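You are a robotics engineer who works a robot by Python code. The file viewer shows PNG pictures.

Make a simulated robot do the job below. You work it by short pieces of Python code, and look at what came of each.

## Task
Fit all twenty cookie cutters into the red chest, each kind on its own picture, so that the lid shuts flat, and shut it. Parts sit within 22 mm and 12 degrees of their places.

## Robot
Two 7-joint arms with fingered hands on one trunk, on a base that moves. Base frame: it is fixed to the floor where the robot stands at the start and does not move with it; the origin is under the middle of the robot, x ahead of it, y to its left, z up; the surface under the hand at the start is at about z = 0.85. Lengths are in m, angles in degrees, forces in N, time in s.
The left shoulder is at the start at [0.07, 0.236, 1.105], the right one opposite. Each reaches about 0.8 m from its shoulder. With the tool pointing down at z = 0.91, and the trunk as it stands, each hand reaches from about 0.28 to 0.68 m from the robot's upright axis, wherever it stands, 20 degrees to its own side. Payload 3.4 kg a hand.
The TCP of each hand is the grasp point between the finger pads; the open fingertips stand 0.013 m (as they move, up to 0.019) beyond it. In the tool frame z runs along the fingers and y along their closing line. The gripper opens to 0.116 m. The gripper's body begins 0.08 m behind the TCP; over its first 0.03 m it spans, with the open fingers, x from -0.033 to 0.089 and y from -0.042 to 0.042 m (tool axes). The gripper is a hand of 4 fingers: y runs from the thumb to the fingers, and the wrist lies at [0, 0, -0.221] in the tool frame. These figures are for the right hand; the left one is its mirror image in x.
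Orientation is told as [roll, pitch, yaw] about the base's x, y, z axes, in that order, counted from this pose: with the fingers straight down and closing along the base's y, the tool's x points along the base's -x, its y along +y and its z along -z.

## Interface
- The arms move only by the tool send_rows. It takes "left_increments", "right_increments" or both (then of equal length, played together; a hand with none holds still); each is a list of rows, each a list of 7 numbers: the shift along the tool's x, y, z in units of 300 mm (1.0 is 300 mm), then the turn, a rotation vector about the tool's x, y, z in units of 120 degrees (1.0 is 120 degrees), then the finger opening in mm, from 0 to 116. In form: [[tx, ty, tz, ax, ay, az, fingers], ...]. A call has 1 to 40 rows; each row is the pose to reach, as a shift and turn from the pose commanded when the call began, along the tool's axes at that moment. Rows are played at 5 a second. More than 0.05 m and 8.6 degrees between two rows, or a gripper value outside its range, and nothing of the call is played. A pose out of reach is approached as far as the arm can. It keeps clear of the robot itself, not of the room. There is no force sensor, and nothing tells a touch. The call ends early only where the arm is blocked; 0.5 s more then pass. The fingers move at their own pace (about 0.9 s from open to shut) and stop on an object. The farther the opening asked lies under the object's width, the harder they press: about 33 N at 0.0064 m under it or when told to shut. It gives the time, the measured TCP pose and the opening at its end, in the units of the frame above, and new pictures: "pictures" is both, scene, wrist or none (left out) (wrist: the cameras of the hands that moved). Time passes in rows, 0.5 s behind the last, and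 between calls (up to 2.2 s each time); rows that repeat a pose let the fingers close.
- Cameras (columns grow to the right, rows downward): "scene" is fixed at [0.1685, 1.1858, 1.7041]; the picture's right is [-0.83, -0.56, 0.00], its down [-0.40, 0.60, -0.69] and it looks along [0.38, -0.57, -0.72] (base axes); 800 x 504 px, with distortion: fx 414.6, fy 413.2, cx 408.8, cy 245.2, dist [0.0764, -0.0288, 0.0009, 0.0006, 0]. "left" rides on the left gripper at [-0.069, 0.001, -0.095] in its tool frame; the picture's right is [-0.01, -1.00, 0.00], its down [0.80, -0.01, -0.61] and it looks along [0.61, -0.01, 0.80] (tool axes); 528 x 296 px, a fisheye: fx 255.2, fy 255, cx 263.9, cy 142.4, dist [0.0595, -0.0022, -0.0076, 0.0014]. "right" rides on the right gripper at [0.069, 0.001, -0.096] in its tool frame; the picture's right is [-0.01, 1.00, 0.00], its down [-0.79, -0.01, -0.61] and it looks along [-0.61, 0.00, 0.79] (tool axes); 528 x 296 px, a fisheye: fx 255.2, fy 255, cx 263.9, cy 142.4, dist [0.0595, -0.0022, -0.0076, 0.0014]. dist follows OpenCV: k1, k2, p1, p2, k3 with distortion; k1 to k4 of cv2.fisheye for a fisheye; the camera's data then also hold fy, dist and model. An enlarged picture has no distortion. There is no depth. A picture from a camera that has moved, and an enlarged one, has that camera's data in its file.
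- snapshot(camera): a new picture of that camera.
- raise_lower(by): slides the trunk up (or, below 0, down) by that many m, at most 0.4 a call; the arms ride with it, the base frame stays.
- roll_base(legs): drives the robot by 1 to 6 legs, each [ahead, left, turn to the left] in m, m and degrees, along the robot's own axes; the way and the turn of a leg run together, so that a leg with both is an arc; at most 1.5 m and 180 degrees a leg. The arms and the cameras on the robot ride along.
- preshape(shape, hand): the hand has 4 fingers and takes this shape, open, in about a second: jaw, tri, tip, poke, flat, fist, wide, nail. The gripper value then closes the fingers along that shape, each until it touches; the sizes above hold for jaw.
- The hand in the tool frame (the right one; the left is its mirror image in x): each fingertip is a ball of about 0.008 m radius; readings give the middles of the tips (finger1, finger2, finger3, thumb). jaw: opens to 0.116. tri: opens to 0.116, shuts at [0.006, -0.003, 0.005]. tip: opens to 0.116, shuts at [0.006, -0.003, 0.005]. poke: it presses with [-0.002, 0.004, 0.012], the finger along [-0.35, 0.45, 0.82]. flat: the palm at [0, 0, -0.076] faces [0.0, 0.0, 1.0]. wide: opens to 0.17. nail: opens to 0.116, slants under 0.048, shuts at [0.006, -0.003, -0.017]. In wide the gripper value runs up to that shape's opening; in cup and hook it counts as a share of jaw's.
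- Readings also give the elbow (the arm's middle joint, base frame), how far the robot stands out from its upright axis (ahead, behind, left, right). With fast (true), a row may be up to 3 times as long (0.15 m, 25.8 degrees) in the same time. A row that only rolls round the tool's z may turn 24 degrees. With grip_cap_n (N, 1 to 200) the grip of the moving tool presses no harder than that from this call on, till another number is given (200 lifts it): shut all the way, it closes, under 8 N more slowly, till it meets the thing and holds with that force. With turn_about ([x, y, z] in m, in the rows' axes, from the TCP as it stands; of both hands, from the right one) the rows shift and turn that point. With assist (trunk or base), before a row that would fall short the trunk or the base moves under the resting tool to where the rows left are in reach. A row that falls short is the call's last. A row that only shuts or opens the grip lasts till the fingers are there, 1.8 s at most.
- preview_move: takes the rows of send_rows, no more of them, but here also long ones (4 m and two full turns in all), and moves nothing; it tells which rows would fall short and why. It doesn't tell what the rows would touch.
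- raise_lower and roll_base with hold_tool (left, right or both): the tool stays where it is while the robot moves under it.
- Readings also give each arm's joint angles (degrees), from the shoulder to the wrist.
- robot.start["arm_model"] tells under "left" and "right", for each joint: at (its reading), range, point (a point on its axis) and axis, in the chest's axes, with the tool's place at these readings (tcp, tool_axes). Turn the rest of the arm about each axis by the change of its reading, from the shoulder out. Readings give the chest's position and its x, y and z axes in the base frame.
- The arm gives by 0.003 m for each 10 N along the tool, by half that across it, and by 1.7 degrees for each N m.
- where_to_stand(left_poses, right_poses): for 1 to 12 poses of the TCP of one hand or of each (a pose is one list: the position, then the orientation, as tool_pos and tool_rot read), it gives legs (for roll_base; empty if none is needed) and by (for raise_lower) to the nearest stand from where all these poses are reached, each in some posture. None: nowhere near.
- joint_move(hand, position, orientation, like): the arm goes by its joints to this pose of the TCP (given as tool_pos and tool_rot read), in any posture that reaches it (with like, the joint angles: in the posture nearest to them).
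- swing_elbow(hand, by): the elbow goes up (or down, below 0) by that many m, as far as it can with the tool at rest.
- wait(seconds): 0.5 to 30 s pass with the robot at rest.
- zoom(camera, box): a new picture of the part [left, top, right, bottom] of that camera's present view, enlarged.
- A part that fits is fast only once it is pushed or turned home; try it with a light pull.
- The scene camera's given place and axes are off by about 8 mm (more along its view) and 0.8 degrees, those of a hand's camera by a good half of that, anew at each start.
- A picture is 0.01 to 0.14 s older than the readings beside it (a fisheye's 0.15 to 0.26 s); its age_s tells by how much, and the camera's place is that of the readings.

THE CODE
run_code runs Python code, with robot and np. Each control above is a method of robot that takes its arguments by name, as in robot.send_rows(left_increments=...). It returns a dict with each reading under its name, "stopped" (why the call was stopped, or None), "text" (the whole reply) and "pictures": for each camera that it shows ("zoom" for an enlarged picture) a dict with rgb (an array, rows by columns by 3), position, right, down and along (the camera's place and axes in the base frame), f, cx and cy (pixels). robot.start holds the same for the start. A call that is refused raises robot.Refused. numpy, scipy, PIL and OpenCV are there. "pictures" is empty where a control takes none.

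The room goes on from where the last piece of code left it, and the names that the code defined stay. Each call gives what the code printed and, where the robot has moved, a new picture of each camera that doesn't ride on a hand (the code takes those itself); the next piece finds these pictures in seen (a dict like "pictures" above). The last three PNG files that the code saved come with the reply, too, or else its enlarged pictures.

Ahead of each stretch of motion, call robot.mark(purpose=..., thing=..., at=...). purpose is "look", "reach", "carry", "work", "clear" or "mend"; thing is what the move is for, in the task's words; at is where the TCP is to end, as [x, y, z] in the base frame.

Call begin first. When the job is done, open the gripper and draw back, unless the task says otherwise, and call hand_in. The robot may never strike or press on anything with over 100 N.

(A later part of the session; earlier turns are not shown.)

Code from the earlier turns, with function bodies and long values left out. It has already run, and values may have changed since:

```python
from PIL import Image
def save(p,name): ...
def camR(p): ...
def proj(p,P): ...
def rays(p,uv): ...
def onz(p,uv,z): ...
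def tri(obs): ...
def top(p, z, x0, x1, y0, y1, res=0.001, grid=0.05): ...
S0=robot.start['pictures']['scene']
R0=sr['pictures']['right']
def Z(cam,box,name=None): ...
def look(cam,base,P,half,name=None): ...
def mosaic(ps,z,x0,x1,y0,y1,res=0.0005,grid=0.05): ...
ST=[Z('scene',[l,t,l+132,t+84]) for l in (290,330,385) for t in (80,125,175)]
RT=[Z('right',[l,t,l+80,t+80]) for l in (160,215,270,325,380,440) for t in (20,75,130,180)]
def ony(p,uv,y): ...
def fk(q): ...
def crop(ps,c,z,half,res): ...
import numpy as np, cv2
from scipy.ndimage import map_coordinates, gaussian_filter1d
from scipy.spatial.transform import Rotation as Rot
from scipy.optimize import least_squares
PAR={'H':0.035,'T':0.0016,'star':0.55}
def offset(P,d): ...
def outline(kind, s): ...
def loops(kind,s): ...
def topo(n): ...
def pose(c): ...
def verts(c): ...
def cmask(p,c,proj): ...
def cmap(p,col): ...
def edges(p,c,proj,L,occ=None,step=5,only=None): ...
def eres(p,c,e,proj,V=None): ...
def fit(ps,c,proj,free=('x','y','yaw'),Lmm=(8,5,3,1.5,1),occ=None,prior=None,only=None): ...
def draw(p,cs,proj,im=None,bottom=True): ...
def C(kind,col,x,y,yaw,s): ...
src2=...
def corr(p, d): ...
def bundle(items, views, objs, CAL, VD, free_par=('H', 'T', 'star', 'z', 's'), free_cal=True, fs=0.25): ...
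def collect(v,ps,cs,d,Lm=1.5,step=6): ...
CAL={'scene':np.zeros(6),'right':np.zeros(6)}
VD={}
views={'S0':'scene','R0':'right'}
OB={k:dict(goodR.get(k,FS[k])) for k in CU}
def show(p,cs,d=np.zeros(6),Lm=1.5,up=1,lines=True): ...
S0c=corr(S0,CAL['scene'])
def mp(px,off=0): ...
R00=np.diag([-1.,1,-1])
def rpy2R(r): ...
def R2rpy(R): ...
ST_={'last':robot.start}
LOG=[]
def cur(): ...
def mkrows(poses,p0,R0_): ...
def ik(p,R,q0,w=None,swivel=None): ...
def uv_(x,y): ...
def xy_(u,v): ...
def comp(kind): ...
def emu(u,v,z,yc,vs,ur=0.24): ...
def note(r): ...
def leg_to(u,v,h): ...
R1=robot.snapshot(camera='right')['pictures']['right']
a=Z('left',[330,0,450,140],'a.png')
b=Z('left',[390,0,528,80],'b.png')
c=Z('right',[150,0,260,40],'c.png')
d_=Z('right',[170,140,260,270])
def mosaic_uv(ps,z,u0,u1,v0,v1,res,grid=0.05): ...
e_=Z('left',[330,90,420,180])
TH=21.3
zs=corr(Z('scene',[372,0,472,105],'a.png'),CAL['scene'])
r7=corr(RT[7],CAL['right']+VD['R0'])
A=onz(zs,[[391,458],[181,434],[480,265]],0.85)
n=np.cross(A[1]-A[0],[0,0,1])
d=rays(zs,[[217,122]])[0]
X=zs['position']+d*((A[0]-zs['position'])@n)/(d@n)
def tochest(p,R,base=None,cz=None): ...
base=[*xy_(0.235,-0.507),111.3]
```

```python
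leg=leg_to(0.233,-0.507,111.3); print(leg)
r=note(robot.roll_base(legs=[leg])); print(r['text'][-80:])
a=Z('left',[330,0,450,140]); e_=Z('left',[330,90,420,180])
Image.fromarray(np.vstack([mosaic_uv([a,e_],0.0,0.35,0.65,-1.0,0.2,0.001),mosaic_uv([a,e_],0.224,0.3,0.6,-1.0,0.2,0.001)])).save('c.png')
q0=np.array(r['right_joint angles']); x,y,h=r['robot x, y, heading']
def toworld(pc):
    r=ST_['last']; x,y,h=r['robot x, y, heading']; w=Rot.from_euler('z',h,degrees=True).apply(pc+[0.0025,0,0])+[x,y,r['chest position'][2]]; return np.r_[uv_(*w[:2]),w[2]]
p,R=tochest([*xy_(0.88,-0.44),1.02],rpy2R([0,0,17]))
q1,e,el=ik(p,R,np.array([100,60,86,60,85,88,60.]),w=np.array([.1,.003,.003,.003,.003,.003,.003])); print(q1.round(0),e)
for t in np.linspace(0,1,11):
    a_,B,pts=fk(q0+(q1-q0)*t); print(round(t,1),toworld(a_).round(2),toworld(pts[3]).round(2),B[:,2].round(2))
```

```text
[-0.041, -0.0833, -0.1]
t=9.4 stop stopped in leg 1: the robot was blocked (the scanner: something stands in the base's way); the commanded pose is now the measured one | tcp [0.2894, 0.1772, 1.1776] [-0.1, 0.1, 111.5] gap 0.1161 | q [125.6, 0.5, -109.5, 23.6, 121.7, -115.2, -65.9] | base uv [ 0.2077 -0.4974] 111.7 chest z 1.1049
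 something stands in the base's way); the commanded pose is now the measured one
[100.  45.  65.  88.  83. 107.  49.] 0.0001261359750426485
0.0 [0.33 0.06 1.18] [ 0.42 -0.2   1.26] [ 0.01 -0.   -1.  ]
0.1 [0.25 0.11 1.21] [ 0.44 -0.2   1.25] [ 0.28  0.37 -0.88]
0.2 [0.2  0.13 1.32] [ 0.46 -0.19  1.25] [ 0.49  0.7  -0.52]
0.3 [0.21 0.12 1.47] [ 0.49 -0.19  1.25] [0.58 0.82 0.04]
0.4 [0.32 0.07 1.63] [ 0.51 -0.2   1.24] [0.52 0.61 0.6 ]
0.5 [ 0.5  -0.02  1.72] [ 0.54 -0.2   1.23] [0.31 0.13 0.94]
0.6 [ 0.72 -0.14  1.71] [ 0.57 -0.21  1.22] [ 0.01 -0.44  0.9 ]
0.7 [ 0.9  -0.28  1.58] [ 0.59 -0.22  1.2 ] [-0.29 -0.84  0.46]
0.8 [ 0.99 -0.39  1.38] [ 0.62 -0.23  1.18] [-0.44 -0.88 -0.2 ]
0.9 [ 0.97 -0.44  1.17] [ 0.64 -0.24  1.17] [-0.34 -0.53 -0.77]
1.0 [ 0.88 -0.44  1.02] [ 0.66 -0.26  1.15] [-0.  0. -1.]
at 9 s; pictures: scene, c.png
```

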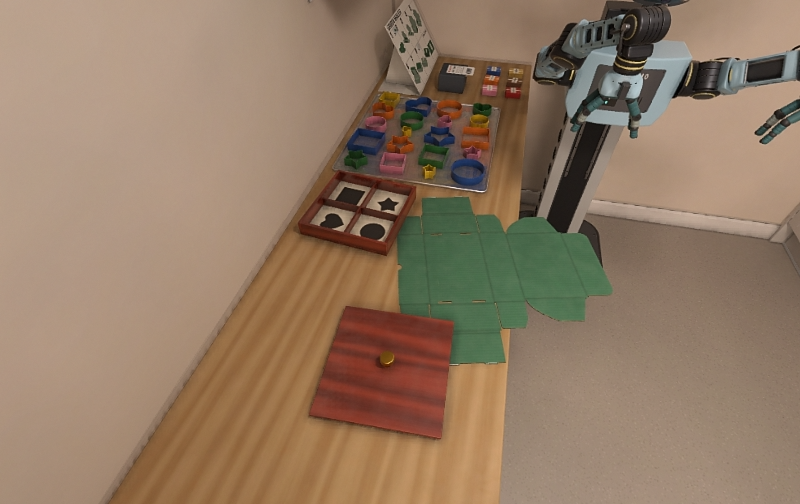

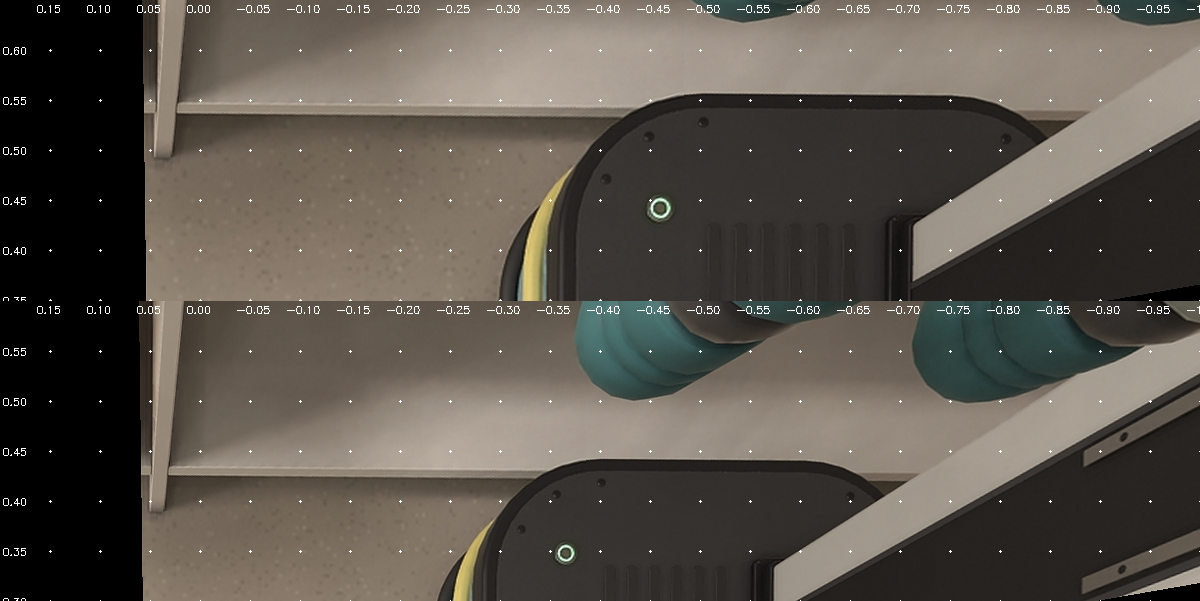

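```python
for tgt in ((0.88,-0.44,1.02),(0.93,-0.47,1.0)):
  p,R=tochest([*xy_(*tgt[:2]),tgt[2]],rpy2R([0,0,17]))
  q1,e,el=ik(p,R,np.array([100,60,86,60,-95,-88,-120.]),w=np.array([.1,.003,.003,.003,.003,.003,.003])); print(q1.round(0),e)
  for t in np.linspace(0,1,11):
    a_,B,pts=fk(q0+(q1-q0)*t); print(round(t,1),toworld(a_).round(2),toworld(pts[3]).round(2),B[:,2].round(2))
r=robot.where_to_stand(right_poses=[[*xy_(1.024,-0.523),0.88,0,-7,17]]); print(r['text'])
```

```text
[ 100.   45.   65.   88.  -97. -107. -131.] 0.0001261919519908523
0.0 [0.33 0.06 1.18] [ 0.42 -0.2   1.26] [ 0.01 -0.   -1.  ]
0.1 [0.35 0.07 1.19] [ 0.44 -0.2   1.25] [ 0.12 -0.06 -0.99]
0.2 [0.37 0.09 1.22] [ 0.46 -0.19  1.25] [ 0.3  -0.1  -0.95]
0.3 [0.42 0.11 1.27] [ 0.49 -0.19  1.25] [ 0.5  -0.13 -0.86]
0.4 [0.5  0.11 1.33] [ 0.51 -0.2   1.24] [ 0.66 -0.2  -0.72]
0.5 [0.6  0.08 1.38] [ 0.54 -0.2   1.23] [ 0.74 -0.32 -0.59]
0.6 [0.73 0.01 1.4 ] [ 0.57 -0.21  1.22] [ 0.71 -0.49 -0.52]
0.7 [ 0.85 -0.09  1.36] [ 0.59 -0.22  1.2 ] [ 0.55 -0.62 -0.56]
0.8 [ 0.93 -0.22  1.26] [ 0.62 -0.23  1.18] [ 0.33 -0.61 -0.72]
0.9 [ 0.94 -0.34  1.14] [ 0.64 -0.24  1.17] [ 0.12 -0.4  -0.91]
1.0 [ 0.88 -0.44  1.02] [ 0.66 -0.26  1.15] [-0.  0. -1.]
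[ 100.   57.   66.   72.  -91. -106. -126.] 7.748272460564248e-05
0.0 [0.33 0.06 1.18] [ 0.42 -0.2   1.26] [ 0.01 -0.   -1.  ]
0.1 [0.36 0.08 1.19] [ 0.44 -0.2   1.25] [ 0.12 -0.03 -0.99]
0.2 [0.4  0.1  1.22] [ 0.47 -0.2   1.25] [ 0.27 -0.05 -0.96]
0.3 [0.47 0.11 1.26] [ 0.5  -0.2   1.25] [ 0.45 -0.08 -0.89]
0.4 [0.56 0.11 1.31] [ 0.53 -0.2   1.24] [ 0.59 -0.16 -0.79]
0.5 [0.67 0.08 1.34] [ 0.57 -0.21  1.22] [ 0.66 -0.28 -0.7 ]
0.6 [0.8  0.01 1.34] [ 0.6  -0.22  1.21] [ 0.63 -0.43 -0.65]
0.7 [ 0.91 -0.1   1.3 ] [ 0.63 -0.24  1.19] [ 0.49 -0.54 -0.69]
0.8 [ 0.98 -0.23  1.21] [ 0.65 -0.26  1.18] [ 0.29 -0.52 -0.8 ]
0.9 [ 0.99 -0.36  1.11] [ 0.67 -0.28  1.16] [ 0.1  -0.33 -0.94]
1.0 [ 0.93 -0.47  1.  ] [ 0.69 -0.3   1.14] [-0.  0. -1.]
legs: None
by: None
at 9 s; pictures: scene
```

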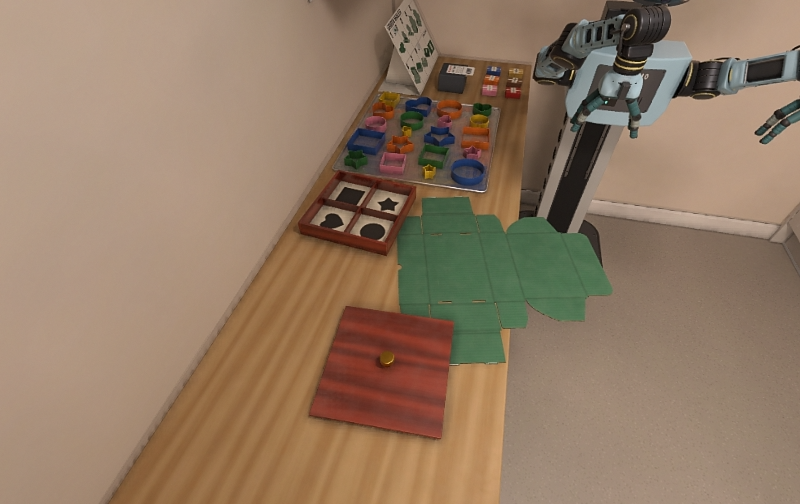

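```python
n=np.r_[xy_(1,0),0]; d=rays(S0c,[[310,2]])[0]; X=S0c['position']+d*(1.13-S0c['position']@n)/(d@n); print('wall thing',uv_(*X[:2]),X[2])
tp=[*xy_(0.90,-0.45),1.02]
p,R=tochest(tp,rpy2R([0,0,17]))
q1,e,el=ik(p,R,np.array([100,60,86,60,-95,-88,-120.]),w=np.array([.1,.003,.003,.003,.003,.003,.003])); print(q1.round(0),e)
if X[2]>1.3:
    robot.mark(purpose='reach',thing='yellow square cookie cutter',at=[1.1515,-0.1122,0.88])
    try:
        r=note(robot.joint_move(hand='right',position=[float(v) for v in tp],orientation=[0,0,17],like=[float(v) for v in q1.round(1)])); print(r['text'])
    except robot.Refused as ex: print('refused',ex)
```

```text
wall thing [ 1.13      -0.1191631] 1.3261626721256716
[ 100.   50.   65.   81.  -94. -108. -129.] 0.00010167681693951238
t=17.4 stop None | tcp [1.0025, -0.0912, 1.0196] [-0.1, -0.2, 16.9] gap 0.1161 | q [101.5, 49.0, 64.7, 82.7, -95.5, -107.2, -129.7] | base uv [ 0.2077 -0.4974] 111.7 chest z 1.1049
time_s: 17.4
left_tool_pos: [-0.0819, -0.029, 1.1664]
left_tool_rot: [0.0, 0.1, 111.5]
left_finger_gap: 0.116
left_shape: jaw
left_fingertips: [[-0.0188, 0.0663, 0.0043], [0.019, 0.066, 0.0046], [0.0195, -0.0665, 0.0052], [-0.0182, -0.0659, 0.005]]
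left_joint angles: [131.8, 40.3, -104.6, 64.8, -66.4, 115.0, -64.3]
left_elbow: [-0.0776, -0.3055, 1.2511]
right_tool_pos: [1.0025, -0.0912, 1.0196]
right_tool_rot: [-0.1, -0.2, 16.9]
right_finger_gap: 0.1161
right_shape: jaw
right_fingertips: [[0.019, 0.0649, 0.0052], [-0.0196, 0.0654, 0.005], [-0.019, -0.0656, 0.0044], [0.0191, -0.066, 0.0049]]
right_joint angles: [101.5, 49.0, 64.7, 82.7, -95.5, -107.2, -129.7]
right_elbow: [0.7251, -0.0105, 1.1489]
trunk travel left (down, up): [-0.612, 0.328]
robot x, y, heading: [0.3742, -0.388, 111.7]
stands out: [0.597, 0.263, 0.458, 0.738]
chest position: [0.3787, -0.3833, 1.1049]
chest axes: [[-0.3667, 0.9303, -0.002], [-0.9303, -0.3667, 0.001], [0.0002, 0.0022, 1.0]]
at 17 s; pictures: scene
```

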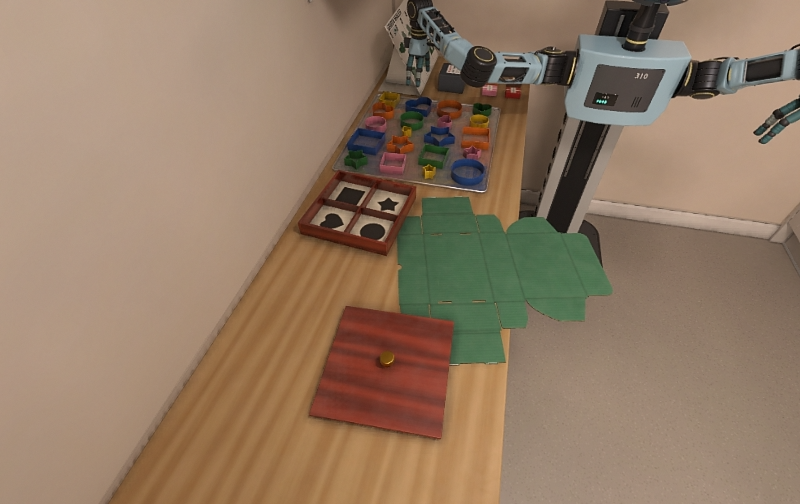

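```python
ALL=[]   # (view, picture, object, edges) kept for calibration
def snap():
    return robot.snapshot(camera='right')['pictures']['right']
def zoom_on(base,P,margin=6,minhalf=22):
    uv=proj(corr(base,CAL['right']),P); H,W=base['rgb'].shape[:2]
    l,t=uv.min(0)-margin; r_,b=uv.max(0)+margin
    if r_<10 or l>W-10 or b<6 or t>H-6: return None
    cx,cy=(l+r_)/2,(t+b)/2; hw=max((r_-l)/2,minhalf); hh=max((b-t)/2,minhalf)
    box=[max(0,cx-hw),max(0,cy-hh),min(W,cx+hw),min(H,cy+hh)]
    return Z('right',box)
def sheet(ims,name,w=3,sz=400):
    ims=[cv2.resize(i,(sz,int(sz*i.shape[0]/i.shape[1])),interpolation=cv2.INTER_AREA) for i in ims]
    h=max(i.shape[0] for i in ims); ims=[np.pad(i,((0,h-i.shape[0]),(0,0),(0,0))) for i in ims]
    w=min(w,len(ims))
    while len(ims)%w: ims.append(np.zeros_like(ims[0]))
    Image.fromarray(np.vstack([np.hstack(ims[i:i+w]) for i in range(0,len(ims),w)])).save(name)
B=snap(); Image.fromarray(cv2.resize(B['rgb'],None,fx=2,fy=2)).save('a.png')
V1={}; ims=[]
for k,c in OB.items():
    p=zoom_on(B,verts(c))
    if p is None: continue
    f=fit([corr(p,CAL['right'])],c,proj,Lmm=(6,4,2,1,0.7)); V1[k]=(p,f)
    print('%-14s d=%5.1f %5.1f %5.1f n%4d fr%.2f rms%.2f'%(k,(f['x']-c['x'])*1e3,(f['y']-c['y'])*1e3,f['yaw']-c['yaw'],f['n'],f['frac'],f['rms']))
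    ims.append(show(p,[f],CAL['right']))
sheet(ims,'b.png',4,380)
```

```text
green circle   d=  4.9   4.2   0.0 n 165 fr0.36 rms0.36
pink circle    d=  3.8   4.4   0.0 n 148 fr0.39 rms0.19
blue square    d=  4.5   2.8  -0.1 n 109 fr0.28 rms0.21
pink square    d=  5.1   2.6   0.4 n 205 fr0.50 rms0.30
yellow square  d=  2.9   5.1   0.1 n 357 fr0.74 rms0.09
orange star    d=  4.3   1.2  -1.0 n 106 fr0.33 rms0.35
green star     d=  3.0   1.0   0.2 n  90 fr0.37 rms0.14
blue heart     d=  4.1   5.3  -0.2 n 264 fr0.51 rms0.26
orange heart   d=  3.7   4.2  -0.2 n 299 fr0.63 rms0.08
yellow heart   d=  5.5   4.3  -1.2 n  87 fr0.33 rms0.08
at 17 s; pictures: a.png, b.png
```

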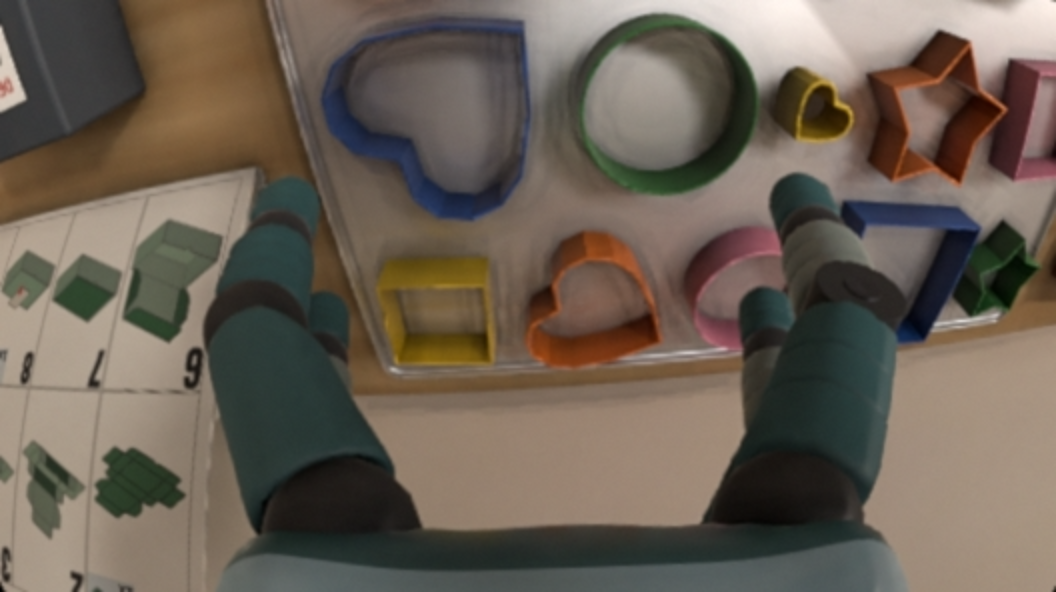

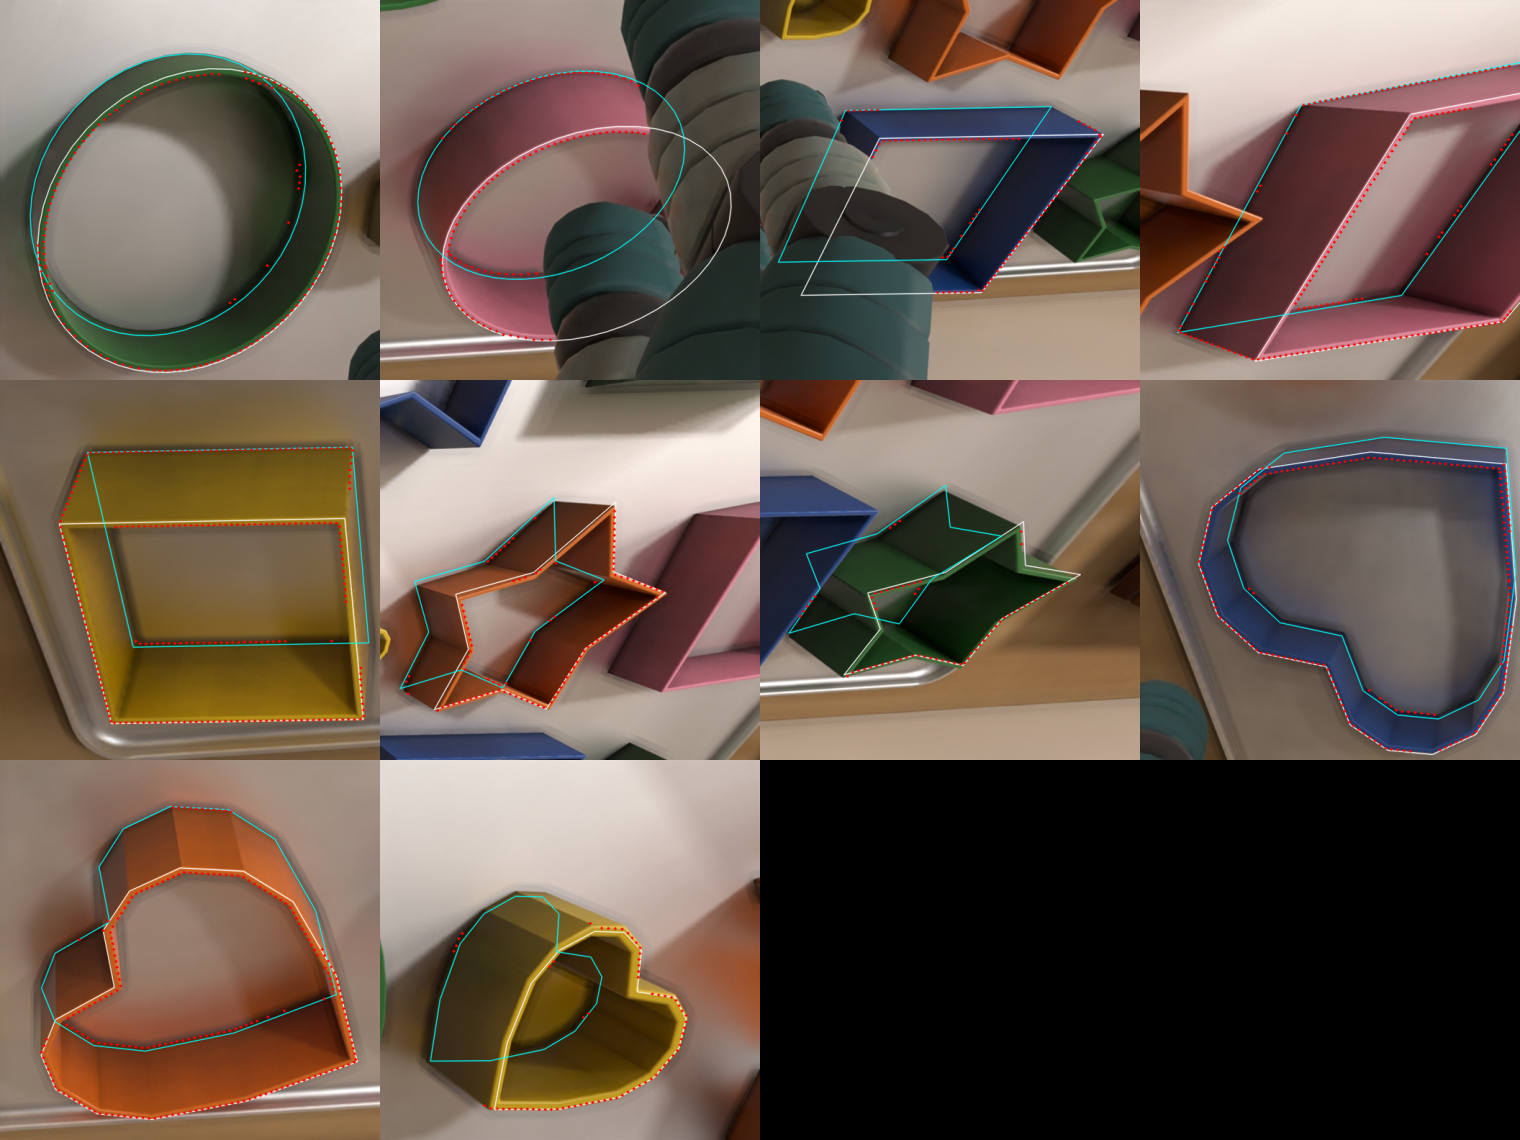

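```python
OBold={k:dict(v) for k,v in OB.items()}
base_items=collect('S0',ST,OB,CAL['scene'],1.2,step=12)+collect('R0',RT,OB,CAL['right']+VD['R0'],1.2,step=12)
views['V1']='right'
for k,(p,f) in V1.items(): ALL+=collect('V1',[p],{k:f},CAL['right'],0.9,step=8)
def calibrate(free=('H','T','star','z','s'),fs=(2.0,0.3)):
    for f_ in fs:
        O,Cc,Vv,info=bundle(base_items+ALL,views,OB,CAL,VD,free_par=free,fs=f_); OB.update(O); CAL.update(Cc); VD.update(Vv)
    print(info,{k:v.round(2) for k,v in CAL.items()},{k:np.round(v,4) for k,v in PAR.items() if k!='heart'},'ztray',round(OB['blue star']['z'],4))
calibrate(); print({k:v.round(2) for k,v in VD.items()})
def tips_world(r=None):
    r=r or ST_['last']; return np.array(r['right_tool_pos'])+np.array(r['right_fingertips'])@rpy2R(r['right_tool_rot']).T
def draw_tips(p,im,T):
    for t in T:
        d=t-p['position']; D=np.linalg.norm(d); d/=D; a=np.cross(d,[0,0,1.]); a/=np.linalg.norm(a); b=np.cross(d,a); an=np.linspace(0,2*np.pi,40)
        P=t+0.008/np.sqrt(1-(0.008/D)**2)*(np.outer(np.cos(an),a)+np.outer(np.sin(an),b))
        cv2.polylines(im,[np.round(proj(p,P)*16).astype(np.int32)],True,(255,255,0),1,cv2.LINE_AA,4)
    return im
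T=tips_world(); ims=[]; TIPZ=[]
for t in T:
    p=zoom_on(B,t[None],minhalf=30); TIPZ.append(p); ims.append(draw_tips(corr(p,CAL['right']),p['rgb'].copy(),T))
sheet(ims,'a.png',4,380)
```

```text
{'right': array([2.75, 2.69, 3.49, 0.09, 0.11, 0.13]), 'scene': array([2.87, 2.48, 3.48, 0.03, 0.1 , 0.1 ]), 'g': array([0.1 , 0.06, 0.22, 3.32]), 'cost': 0.0392} {'scene': array([-1.08,  9.21, -8.74,  0.02, -0.26, -1.  ]), 'right': array([-0.5 ,  0.42, -3.41,  0.21,  0.11,  0.11])} {'H': np.float64(0.0296), 'T': np.float64(0.0014), 'star': np.float64(0.5973)} ztray 0.8484
{'R0': array([0.19, 0.09, 0.19, 0.02, 0.02, 0.04]), 'S0': array([-0.,  0., -0.,  0., -0., -0.]), 'V1': array([-0.21, -0.08, -0.25,  0.02, -0.  , -0.03])}
at 17 s; pictures: a.png
```

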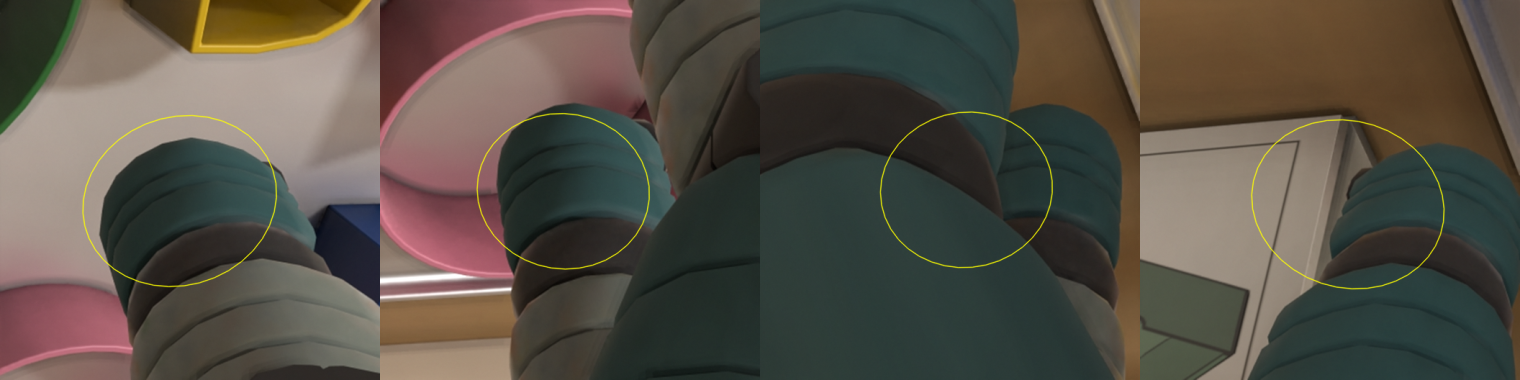

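```python
k=528/380
guess=[(193*k,222*k,-115),((580-380)*k,182*k,-105),((1045-760)*k,178*k,-65),((1432-1140)*k,226*k,-62)]
TIPE=[]; ims=[]
for i,(p,(cx,cy,a0)) in enumerate(zip(TIPZ,guess)):
    im=cv2.GaussianBlur(p['rgb'].astype(np.float32),(0,0),1.0); teal=(im[...,1]-im[...,0])/(im.sum(-1)+20); pts=[]
    for a in np.radians(np.arange(a0-60,a0+61,4)):
        s=np.arange(70,160,0.5); X=cx+s*np.cos(a); Y=cy+s*np.sin(a)
        if X.max()>526: continue
        pr=map_coordinates(teal,[Y,X],order=1); d=pr[:-8]-pr[8:]; j=d.argmax()
        if d[j]>0.06: pts.append((X[j+4],Y[j+4]))
    pts=np.array(pts); TIPE.append(pts); o=p['rgb'].copy()
    for u in pts: cv2.circle(o,tuple(np.round(u).astype(int)),2,(255,0,0),-1)
    ims.append(o)
def tipres(d,rad,dz=0):
    out=[]
    for p,pts,t in zip(TIPZ,TIPE,T):
        q=corr(p,d); out.append((np.linalg.norm(np.cross(t+[0,0,dz*1e-3]-q['position'],rays(q,pts)),axis=1)*1e3-rad))
    return np.concatenate(out)
for fixrot in (True,False):
    o=least_squares(lambda x:np.r_[tipres(x[:6],x[6]),(x[3:6]-CAL['right'][3:])*(100 if fixrot else 3),(x[6]-8)*1],np.r_[CAL['right'],8.],loss='soft_l1',f_scale=0.3)
    print(o.x.round(2),np.std(o.fun[:-4]))
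    if fixrot: dfit=o.x[:6]
sheet([draw_tips(corr(p,dfit),im,T) for p,im in zip(TIPZ,ims)],'a.png',4,380)
```

```text
[ -5.57   1.96 -12.22   0.21   0.11   0.11   6.95] 0.582230864258577
[ -5.84  -4.42 -11.4   -2.09   0.11   0.24   7.61] 0.32569084384894437
at 17 s; pictures: a.png
```

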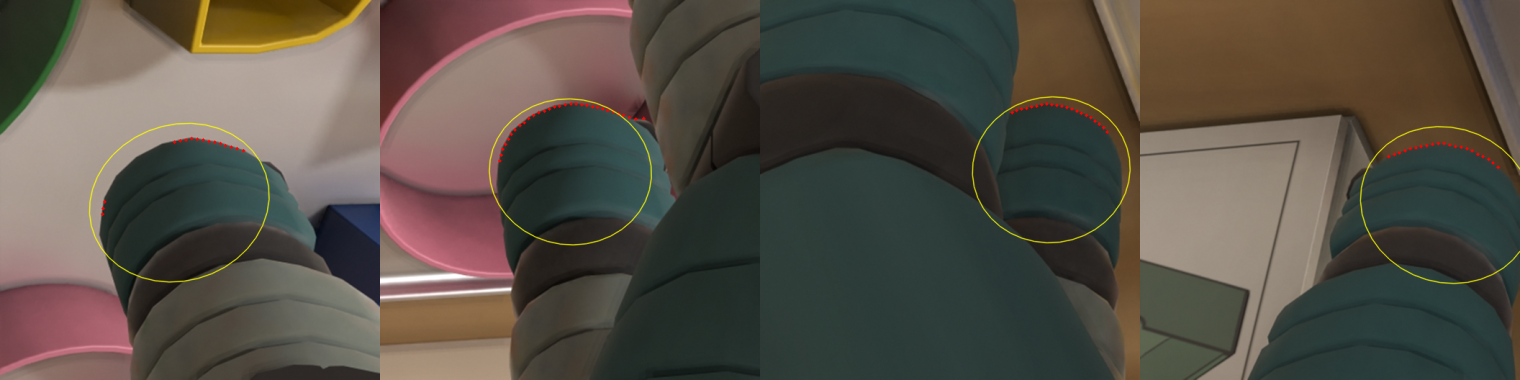

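```python
PRI={'mu':np.array([-5.6,1.0,-10.5,0,0,0]),'sg':np.array([0.7,2,2.5,.3,.3,.3])}
src2=src2.replace("pr[idx[('c',c)]]=Cc[c]/(np.r_[5,5,9,[.5]*3] if c=='scene' else np.r_[3,3,4,[.3]*3])","pr[idx[('c',c)]]=(Cc[c]/np.r_[6,6,12,[.6]*3] if c=='scene' else (Cc[c]-PRI['mu'])/PRI['sg'])")
exec(src2); calibrate()
p=look('scene',S0,T.mean(0),(60,40)); q=corr(p,CAL['scene'])
Image.fromarray(cv2.resize(draw_tips(q,p['rgb'].copy(),T),None,fx=1.6,fy=1.6)).save('a.png')
for k in ('yellow square','orange heart'): f=OB[k]; print(k,f['x'],f['y'],uv_(f['x'],f['y']),f['yaw'],f['s'])
```

```text
{'right': array([0.7 , 1.92, 2.39, 0.09, 0.11, 0.12]), 'scene': array([2.92, 1.98, 3.02, 0.03, 0.09, 0.09]), 'g': array([0.09, 0.07, 0.22, 2.32]), 'cost': 0.0381} {'scene': array([  1.2 ,   4.98, -15.65,   0.03,  -0.18,  -0.92]), 'right': array([ -5.56,   0.93, -10.87,   0.21,   0.04,   0.19])} {'H': np.float64(0.0297), 'T': np.float64(0.0014), 'star': np.float64(0.5973)} ztray 0.8534
yellow square 1.1567568851028032 -0.11189063084201185 [ 1.03709583 -0.52444088] 17.630541604574454 0.03367882739360622
orange heart 1.1242897410522517 -0.010059750764190538 [ 1.04383667 -0.41777221] -95.1931193162027 0.04715391238365483
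at 17 s; pictures: a.png
```

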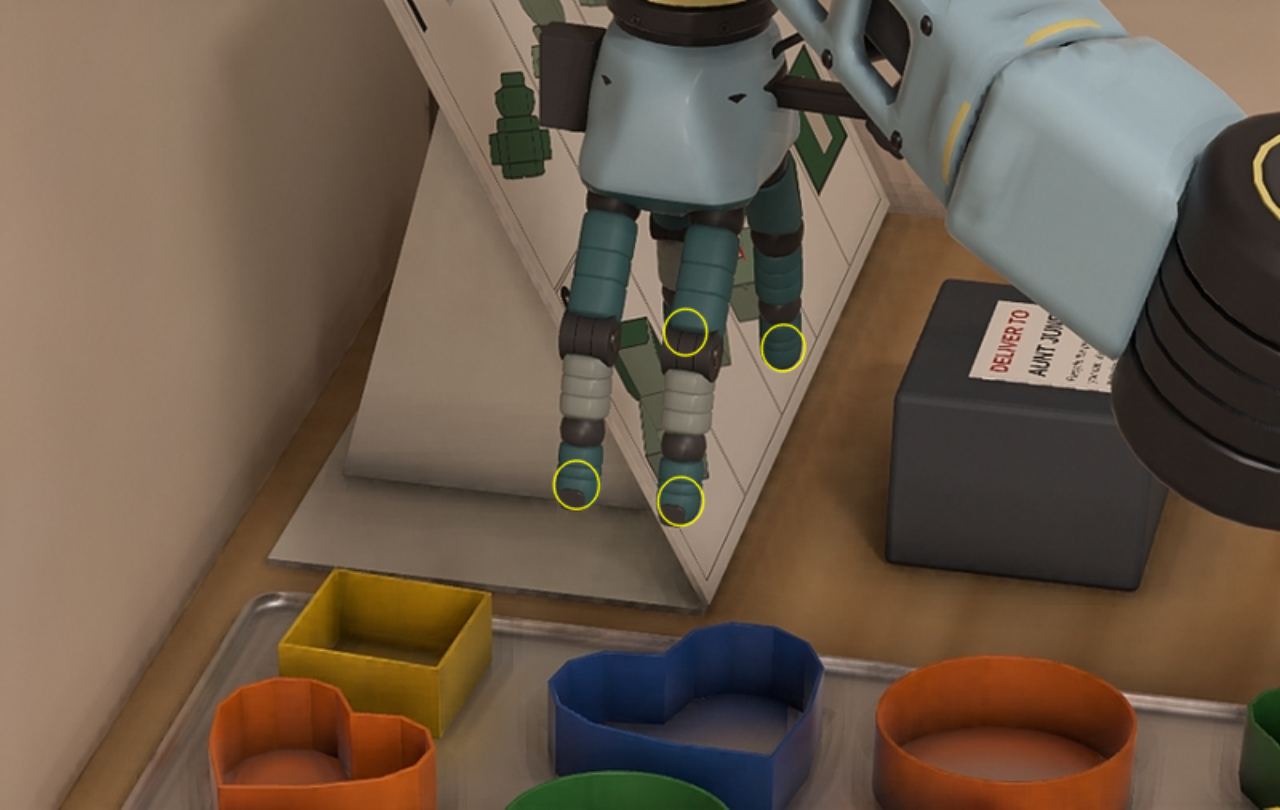

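```python
src3=r'''
def mkR(yaw,tilt=(0,0)): return Rot.from_rotvec(np.radians([tilt[0],tilt[1],0])).as_matrix()@Rot.from_euler('z',yaw,degrees=True).as_matrix()@R00
def splitR(R,near=None):
    z=-R[:,2]; ax=np.cross([0,0,1.],z); s=np.linalg.norm(ax); t=ax/(s+1e-12)*np.arctan2(s,z[2])
    M=Rot.from_rotvec(-t).as_matrix()@R@R00; yaw=np.degrees(np.arctan2(M[1,0],M[0,0]))
    if near is not None: yaw=near+(yaw-near+180)%360-180
    return yaw,np.degrees(t[:2])
def state():
    # [x,y,z,yaw,tx,ty,gap]; yaw unwrapped by joint 7
    p,R=cur(); r=ST_['last']; q=r['right_joint angles']; el=np.array(r['right_elbow']); w=p-0.221*R[:,2]-el
    fh=np.degrees(np.arctan2(w[1],w[0])); yaw,t=splitR(R,fh-95-q[6])
    return np.r_[p,yaw,t,ST_.get('g',116.)]
def S2(p,R,g,near): yaw,t=splitR(R,near); return np.r_[p,yaw,t,g]
def prof(n,ra=2.5,rd=3.0):
    t=(np.arange(n)+0.5); v=np.minimum(1,np.minimum(t/ra,(n-t)/rd)); return np.cumsum(v)/v.sum()
class Path:
    def __init__(s,S=None): s.S0=state() if S is None else S.copy(); s.E=s.S0.copy(); s.seg=[]; s.t=0
    def to(s,T,v=0.042,w=7.6,lap=0,ra=2.0,rd=2.5,n=None):
        d=np.where(np.isnan(T),0,T-s.E); L=np.linalg.norm(d[:3]); A=np.linalg.norm(d[3:6])+abs(d[3])*np.radians(max(np.linalg.norm(s.E[4:6]),np.linalg.norm(s.E[4:6]+d[4:6])))*0.1
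        if n is None:
            n=1
            while np.diff(np.r_[0,prof(n,ra,rd)]).max()*max(L/v,A/w)>1: n+=1
        t0=max(0,s.t-lap); s.seg.append((t0,prof(n,ra,rd),d)); s.t=max(s.t,t0+n); s.E=s.E+d; return s
    def z(s,z,**k): T=s.E.copy(); T[2]=z; return s.to(T,**k)
    def grip(s,g,n=1): T=s.E.copy(); T[6]=g; return s.to(T,n=n,ra=1e-3,rd=1e-3)
    def hold(s,n=1): s.t+=n; return s
    def states(s):
        X=np.tile(s.S0,(s.t,1))
        for t0,pf,d in s.seg: X+=np.r_[np.zeros(t0),pf,np.ones(s.t-t0-len(pf))][:,None]*d
        X[:,6]=np.clip(X[:,6],0,116); return X
    def rows(s):
        X=s.states(); return mkrows([(x[:3],mkR(x[3],x[4:6]),round(x[6],2)) for x in X],s.S0[:3],mkR(s.S0[3],s.S0[4:6]))
    def check(s):
        X=np.vstack([s.S0,s.states()]); Rs=Rot.from_matrix([mkR(x[3],x[4:6]) for x in X])
        dl=np.linalg.norm(np.diff(X[:,:3],axis=0),axis=1).max(); da=np.degrees((Rs[1:]*Rs[:-1].inv()).magnitude()).max()
        sh=shoulder(); D=[np.linalg.norm((x[:3]-0.221*mkR(x[3],x[4:6])[:,2]-sh)) for x in X]
        t=robot.preview_move(right_increments=s.rows()[:40])['text'].split('\n')[0]
        print('rows',s.t,'step %.3f %.1f'%(dl,da),'reach %.3f..%.3f'%(min(D),max(D)),t); return t.startswith('every') and dl<0.0499 and da<8.55 and s.t<=40
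    def go(s,**k):
        assert s.check(),'path not ok'
        r=note(robot.send_rows(right_increments=s.rows(),**k)); ST_['g']=float(np.clip(s.E[6],0,116)); S=state()
        print('   off mm',((S[:3]-s.E[:3])*1e3).round(1),'deg',(S[3:6]-s.E[3:6]).round(2))
        if r['stopped']: raise RuntimeError(r['text'])
        return r
def shoulder():
    r=ST_['last']; return np.array(r['chest position'])+np.array([0.0665,-0.237,0])@np.array(r['chest axes'])
def tipz(g): return 0.011-0.006*((g/2+8-37)/29)**2
def polydist(P,q):
    A=P; e=np.roll(P,-1,0)-P; t=np.clip(((q-A)*e).sum(1)/(e*e).sum(1),0,1); d=np.linalg.norm(A+t[:,None]*e-q,axis=1).min()
    return -d if cv2.pointPolygonTest((P*1000).astype(np.float32),(float(q[0]*1000),float(q[1]*1000)),False)>0 else d
def poly(c): V=verts(c); return V[:len(V)//4,:2]
def grasp(c,yaw,tilt,g,depth,off=(0,0),mid=None):
    # yaw: tool yaw (base); tilt>0 leans the fingers toward the yaw direction; off: (along yaw direction, left) of the tips' middle from the cutter's centre
    a=np.radians(yaw); f=np.array([np.cos(a),np.sin(a)]); l=np.array([-f[1],f[0]]); t=-tilt*l; R=mkR(yaw,t)
    m=np.r_[np.array([c['x'],c['y']])+off[0]*f+off[1]*l,c['z']+PAR['H']-depth]
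    return np.r_[m-R@(np.array([0,0,tipz(g)]) if mid is None else mid),yaw,t,g]
def jawtips(g): y=(g/2+8)*1e-3; return np.array([[.019,y,tipz(g)],[-.019,y,tipz(g)],[-.019,-y,tipz(g)],[.019,-y,tipz(g)]])
def clearance(S,name,tips=None):
    Tt=S[:3]+(jawtips(S[6]) if tips is None else tips)@mkR(S[3],S[4:6]).T
    own=[round(polydist(poly(OB[name]),t[:2])*1e3-8,1) for t in Tt]
    oth=min([(round(polydist(poly(c),t[:2])*1e3-8,1),k) for k,c in OB.items() if k!=name and k not in DONE for t in Tt]+[(999,'')])
    print(' own',own,'other',oth,'depth',((OB[name]['z']+PAR['H']-Tt[:,2])*1e3).round(1))
'''
open('motion.py','w').write(src3); exec(src3); DONE={}
print(state(), uv_(*shoulder()[:2]))
for k,f in OB.items(): print('%-14s'%k,uv_(f['x'],f['y']).round(3),round(f['yaw']-TH,1),round(f['s']*1e3,2))
c=OB['yellow square']; G=grasp(c,c['yaw'],8,80,0.010,off=(-0.005,0)); clearance(G,'yellow square')
Hv=G.copy(); Hv[:3]-=0.045*mkR(G[3],G[4:6])[:,2]
P=Path().to(Hv,v=0.04).to(G,v=0.012); P.check()
def emu(u,v,z,yc,tilt,vs):
    sv=uv_(*shoulder()[:2])[1]; a=np.radians(yc+TH); return (np.r_[xy_(u,v-vs+sv),z],mkR(yc+TH,-tilt*np.array([-np.sin(a),np.cos(a)])),80)
p0,Rr=cur()
def pv(lst):
    ps=[]
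    for u,v,yc,tl,vs in lst: ps+=[emu(u,v,0.95,yc,tl,vs),emu(u,v,0.885,yc,tl,vs),emu(u,v,0.95,yc,tl,vs)]
    print(robot.preview_move(right_increments=mkrows(ps,p0,Rr))['text'].split('\n')[0])
sq=(0.985,0.095,-5,6,-0.13); ci=(0.883,0.228,0,4,-0.13); he=(1.008,0.217,-5,10,0); st=(0.872,0.103,-20,0,0)
pv([sq,(0.9,-0.097,5,6,-0.13),sq,(0.655,-0.32,5,6,-0.13),sq,(1.015,-0.205,-4,6,-0.13),sq])
pv([ci,(0.656,-0.43,-45,4,-0.13),ci,(1.036,-0.32,-18,15,-0.13),ci])
pv([he,(0.785,-0.40,-159,10,0),he,(0.656,-0.52,-92,10,0),he])
pv([st,(0.654,-0.214,-60,0,0),st,(1.04,-0.09,-10,10,0),st,(0.655,-0.109,-45,0,0.14),(0.72,0.61,0,0,0.14)])
```

```text
[ 1.00250000e+00 -9.12000000e-02  1.01960000e+00  1.68998255e+01
 -3.75411730e-02 -2.20432801e-01  1.16000000e+02] [ 0.4503397  -0.42730208]
blue circle    [ 0.65  -0.108] -18.3 55.78
orange circle  [ 0.781 -0.506] -23.2 50.76
green circle   [ 0.908 -0.384] -17.3 45.72
pink circle    [ 1.036 -0.319] -31.7 40.81
yellow circle  [ 0.652 -0.432] -35.3 35.93
blue square    [ 1.036 -0.202] -3.7 53.75
orange square  [ 0.651 -0.321] 5.4 48.75
green square   [ 0.779 -0.169] -3.7 43.78
pink square    [ 0.907 -0.094] 5.5 38.87
yellow square  [ 1.037 -0.524] -3.7 33.68
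blue star      [ 0.782 -0.299] -44.7 59.62
orange star    [ 0.911 -0.209] -39.7 50.58
green star     [ 1.039 -0.086] -34.7 41.6
pink star      [ 0.65  -0.214] -9.9 32.59
yellow star    [ 0.777 -0.075] -4.7 23.66
blue heart     [ 0.897 -0.493] -49.7 56.64
orange heart   [ 1.044 -0.418] -116.5 47.15
green heart    [ 0.653 -0.524] -91.8 37.6
pink heart     [ 0.783 -0.4  ] -158.6 28.28
yellow heart   [ 0.912 -0.301] 134.5 18.56
 own [np.float64(6.3), np.float64(6.3), np.float64(6.3), np.float64(6.3)] other (np.float64(0.1), 'orange heart') depth [12.6  7.4  7.4 12.6]
rows 13 step 0.036 1.6 reach 0.470..0.558 every row is in reach
right hand would fall short: row 11, 12 (row 11: joint 1, 7 at its end (1 is at the shoulder); short by 0.056 m and 0.0 degrees; another posture of the arm reaches the last pose; with assist the robot looks for a place from which the rows are in reach)
every row is in reach
every row is in reach
every row is in reach
at 17 s; pictures: scene
```

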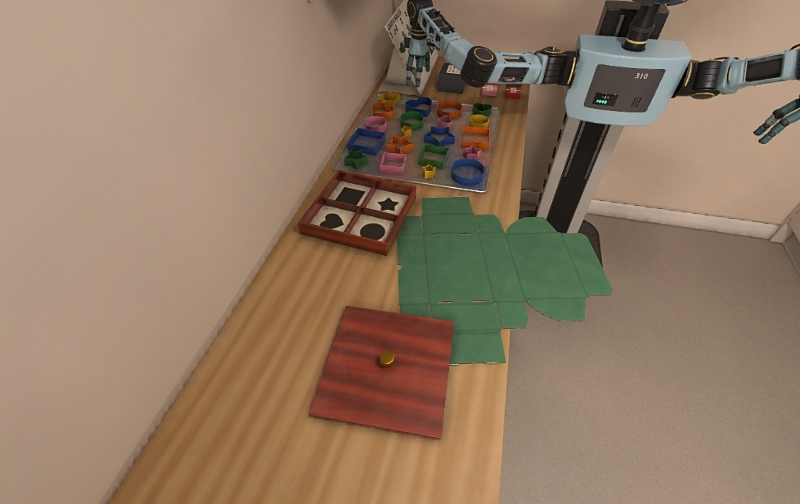

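```python
np.set_printoptions(suppress=True,precision=4,linewidth=160,legacy='1.25')
for o in (-0.01,-0.005,0,0.004,0.008):
    G=grasp(c,c['yaw'],8,78,0.010,off=(o,0)); print(o,end=''); clearance(G,'yellow square')
```

```text
-0.01 own [5.3, 5.3, 5.3, 5.3] other (1.5, 'orange heart') depth [12.6  7.4  7.4 12.6]
-0.005 own [5.3, 5.3, 5.3, 5.3] other (1.1, 'orange heart') depth [12.6  7.4  7.4 12.6]
0 own [5.3, 5.3, 5.3, 5.3] other (2.4, 'orange heart') depth [12.6  7.4  7.4 12.6]
0.004 own [5.3, 5.3, 5.3, 5.3] other (3.5, 'orange heart') depth [12.6  7.4  7.4 12.6]
0.008 own [5.3, 5.3, 5.3, 5.3] other (4.6, 'orange heart') depth [12.6  7.4  7.4 12.6]
at 17 s; pictures: none, as the robot has not moved
```

```python
G=grasp(c,c['yaw'],9,76.5,0.010,off=(0.004,0)); clearance(G,'yellow square')
Hv=G.copy(); Hv[2]+=0.04
robot.mark(purpose='reach',thing='yellow square cookie cutter',at=G[:3].tolist())
Path().to(Hv,v=0.04).go()
NV=[1]
def observe(names,fname='a.png',free=('x','y','yaw'),keep=True,Lmm=(5,3,1.5,0.8,0.6),B=None,sz=420):
    B=B or snap(); NV[0]+=1; vn='V%d'%NV[0]; out={}; ims=[]; Tt=tips_world()
    for k in names:
        c=OB[k]; p=zoom_on(B,verts(c),margin=10)
        if p is None: continue
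        f=fit([corr(p,CAL['right'])],c,proj,free,Lmm=Lmm); out[k]=f
        print('  %-14s d=%5.1f %5.1f %5.1f yaw %5.1f n%4d fr%.2f rms%.2f'%(k,(f['x']-c['x'])*1e3,(f['y']-c['y'])*1e3,(f['z']-c['z'])*1e3,f['yaw']-c['yaw'],f['n'],f['frac'],f['rms']))
        ims.append(show(p,[f],CAL['right'],Lm=0.8))
        if keep and f['frac']>0.25 and k not in DONE: views[vn]='right'; ALL.extend(collect(vn,[p],{k:f},CAL['right'],0.7,step=12))
    if fname and ims: sheet(ims,fname,3,sz)
    return out
o=observe(['yellow square','orange heart']); print(ST_['last']['right_fingertips'])
```

```text
own [4.6, 4.6, 4.6, 4.6] other (4.2, 'orange heart') depth [13.  7.  7. 13.]
rows 7 step 0.039 1.8 reach 0.470..0.564 every row is in reach
t=19.3 stop None | tcp [1.1569, -0.1124, 0.9237] [-0.1, -8.5, 17.7] gap 0.0751 | q [109.3, 79.9, 68.1, 37.5, -86.2, -86.6, -114.1] | base uv [ 0.2077 -0.4974] 111.7 chest z 1.1032
   off mm [-2.1 -1.2  0.3] deg [ 0.06 -0.24  0.45]
  yellow square  d= -0.3  -0.8   0.0 yaw  -0.0 n 307 fr0.60 rms0.08
  orange heart   d=  1.5  -0.2   0.0 yaw   0.0 n 145 fr0.36 rms0.11
[[0.0188, 0.0449, 0.005], [-0.0194, 0.0442, 0.0053], [-0.0189, -0.0445, 0.005], [0.0193, -0.0454, 0.0045]]
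at 19 s; pictures: scene, a.png
```

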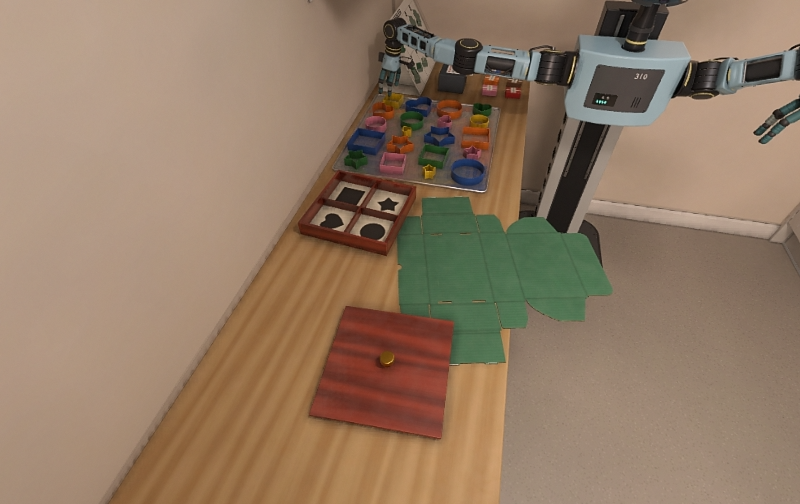

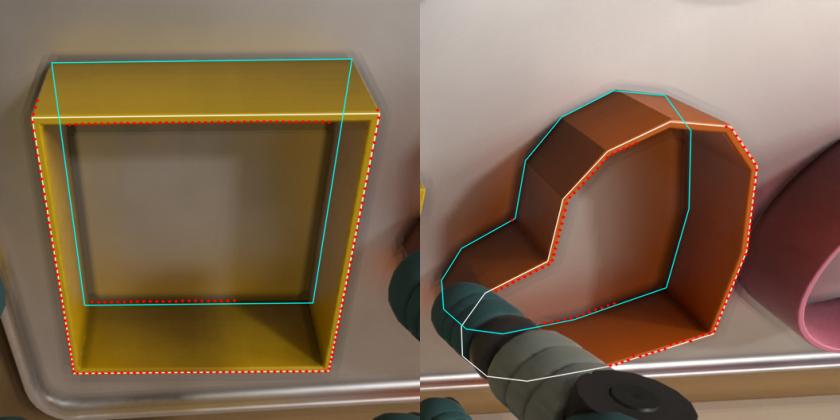

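```python
def camT(p): return np.array([p['right'],p['down'],p['along']],float).T,np.array(p['position'],float)
def mount(p,rd):
    R=rpy2R(rd['right_tool_rot']); Rc,pc=camT(p); return R.T@Rc,R.T@(pc-np.array(rd['right_tool_pos']))
B2=snap()
for p,rd in ((R0,LOG and robot.start),(R1,LOG[0]),(B,LOG[2]),(B2,LOG[3])):
    M,t=mount(p,rd); print(t*1e3,np.degrees(Rot.from_matrix(M).as_euler('xyz')))
print(robot.snapshot(camera='right').keys())
```

```text
[ 71.335    0.3    -95.8516] [-37.4075  -0.0435  90.4455]
[ 68.1548   0.4965 -95.7822] [-37.3489  -0.0823  90.4463]
[ 69.2136   0.374  -95.443 ] [-37.2534   0.0696  90.4418]
[ 68.2437   0.3679 -95.4361] [-37.3904   0.01    90.608 ]
dict_keys(['stopped', 'text', 'taken', 'pictures'])
at 19 s; pictures: none, as the robot has not moved
```

```python
r=note(robot.wait(seconds=0.5)); B3=snap()
M,t=mount(B3,r); print(t*1e3,np.degrees(Rot.from_matrix(M).as_euler('xyz')),B3['position'],B2['position'],r['right_fingertips'])
print((state()[:6]-Hv[:6])*[1e3,1e3,1e3,1,1,1])
```

```text
t=19.8 stop None | tcp [1.1574, -0.1125, 0.9238] [-0.1, -8.6, 17.7] gap 0.0757 | q [109.3, 79.9, 68.0, 37.4, -86.1, -86.5, -114.0] | base uv [ 0.2077 -0.4974] 111.7 chest z 1.1032
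[ 68.2312   0.3032 -95.376 ] [-37.3757   0.0246  90.6161] [ 1.0794 -0.1369  1.0079] [ 1.079  -0.1367  1.008 ] [[0.0191, 0.0462, 0.0049], [-0.0192, 0.0457, 0.0055], [-0.0192, -0.0453, 0.0052], [0.0193, -0.0454, 0.0045]]
[-1.6201 -1.3286  0.4343  0.0619 -0.2068  0.3539]
at 20 s; pictures: scene
```

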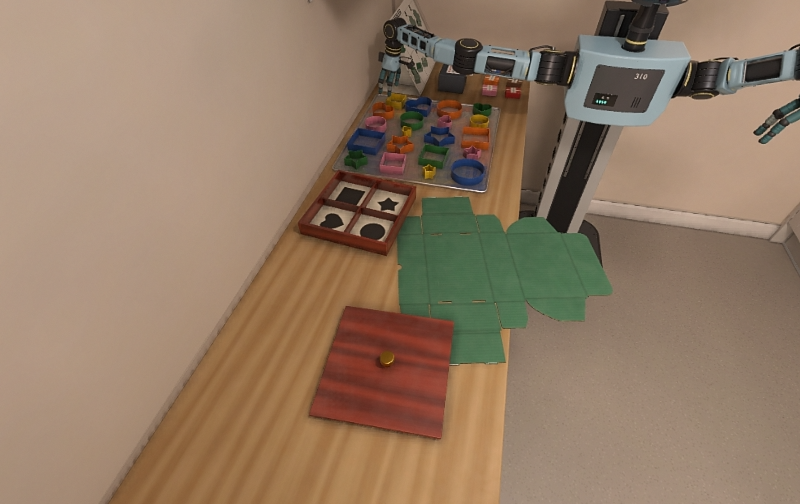

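```python
MNT=Rot.from_euler('xyz',[-37.35,0,90.48],degrees=True).as_matrix(); MT_=np.array([0.069,0.0006,-0.0957])
def snap():
    p=robot.snapshot(camera='right')['pictures']['right']; Rc,pc=camT(p); U,_,Vt=np.linalg.svd(Rc); R=U@Vt@MNT.T
    ST_['pic']=(ST_['last']['time_s'],pc-R@MT_,R); return p
def cur():
    r=ST_['last']
    if ST_.get('pic',[None])[0]==r['time_s']: return ST_['pic'][1].copy(),ST_['pic'][2].copy()
    return np.array(r['right_tool_pos'],float),rpy2R(r['right_tool_rot'])
def tips_world(r=None):
    p,R=cur(); return p+np.array(ST_['last']['right_fingertips'])@R.T
def tipz(g): return 0.005
def jawtips(g): y=(g/2+7.5)*1e-3; return np.array([[.019,y,.005],[-.019,y,.005],[-.019,-y,.005],[.019,-y,.005]])
o=observe(['yellow square'],None,keep=False); c=o['yellow square']; OB['yellow square']=c
G=grasp(c,c['yaw'],9,76.5,0.010,off=(0.004,0)); clearance(G,'yellow square')
Path().to(G,v=0.012).grip(61).hold(1).go(grip_cap_n=12)
print(ST_['last']['right_fingertips'])
B=snap(); o=observe(['yellow square'],'a.png',keep=False,B=B,sz=528)
Image.fromarray(cv2.resize(draw_tips(corr(B,CAL['right']),B['rgb'].copy(),tips_world()),None,fx=2,fy=2)).save('b.png')
```

```text
yellow square  d= -8.5  -1.9   0.0 yaw  -0.4 n 103 fr0.19 rms0.09
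 own [4.1, 4.1, 4.1, 4.1] other (1.9, 'orange heart') depth [13.  7.  7. 13.]
rows 9 step 0.010 0.1 reach 0.553..0.563 every row is in reach
t=23.0 stop None | tcp [1.151, -0.1114, 0.8777] [0.0, -9.0, 17.6] gap 0.0571 | q [107.7, 76.4, 83.8, 44.7, -96.5, -77.1, -117.7] | base uv [ 0.2077 -0.4974] 111.7 chest z 1.1032
   off mm [-0.4  1.5 -0.3] deg [0.39 0.06 0.02]
[[0.0186, 0.0408, 0.0051], [-0.0192, 0.03, 0.0048], [-0.0188, -0.03, 0.0034], [0.0197, -0.0391, 0.0039]]
  yellow square  d= -7.2  -0.4   0.0 yaw  -0.2 n  94 fr0.19 rms0.05
at 23 s; pictures: scene, a.png, b.png
```

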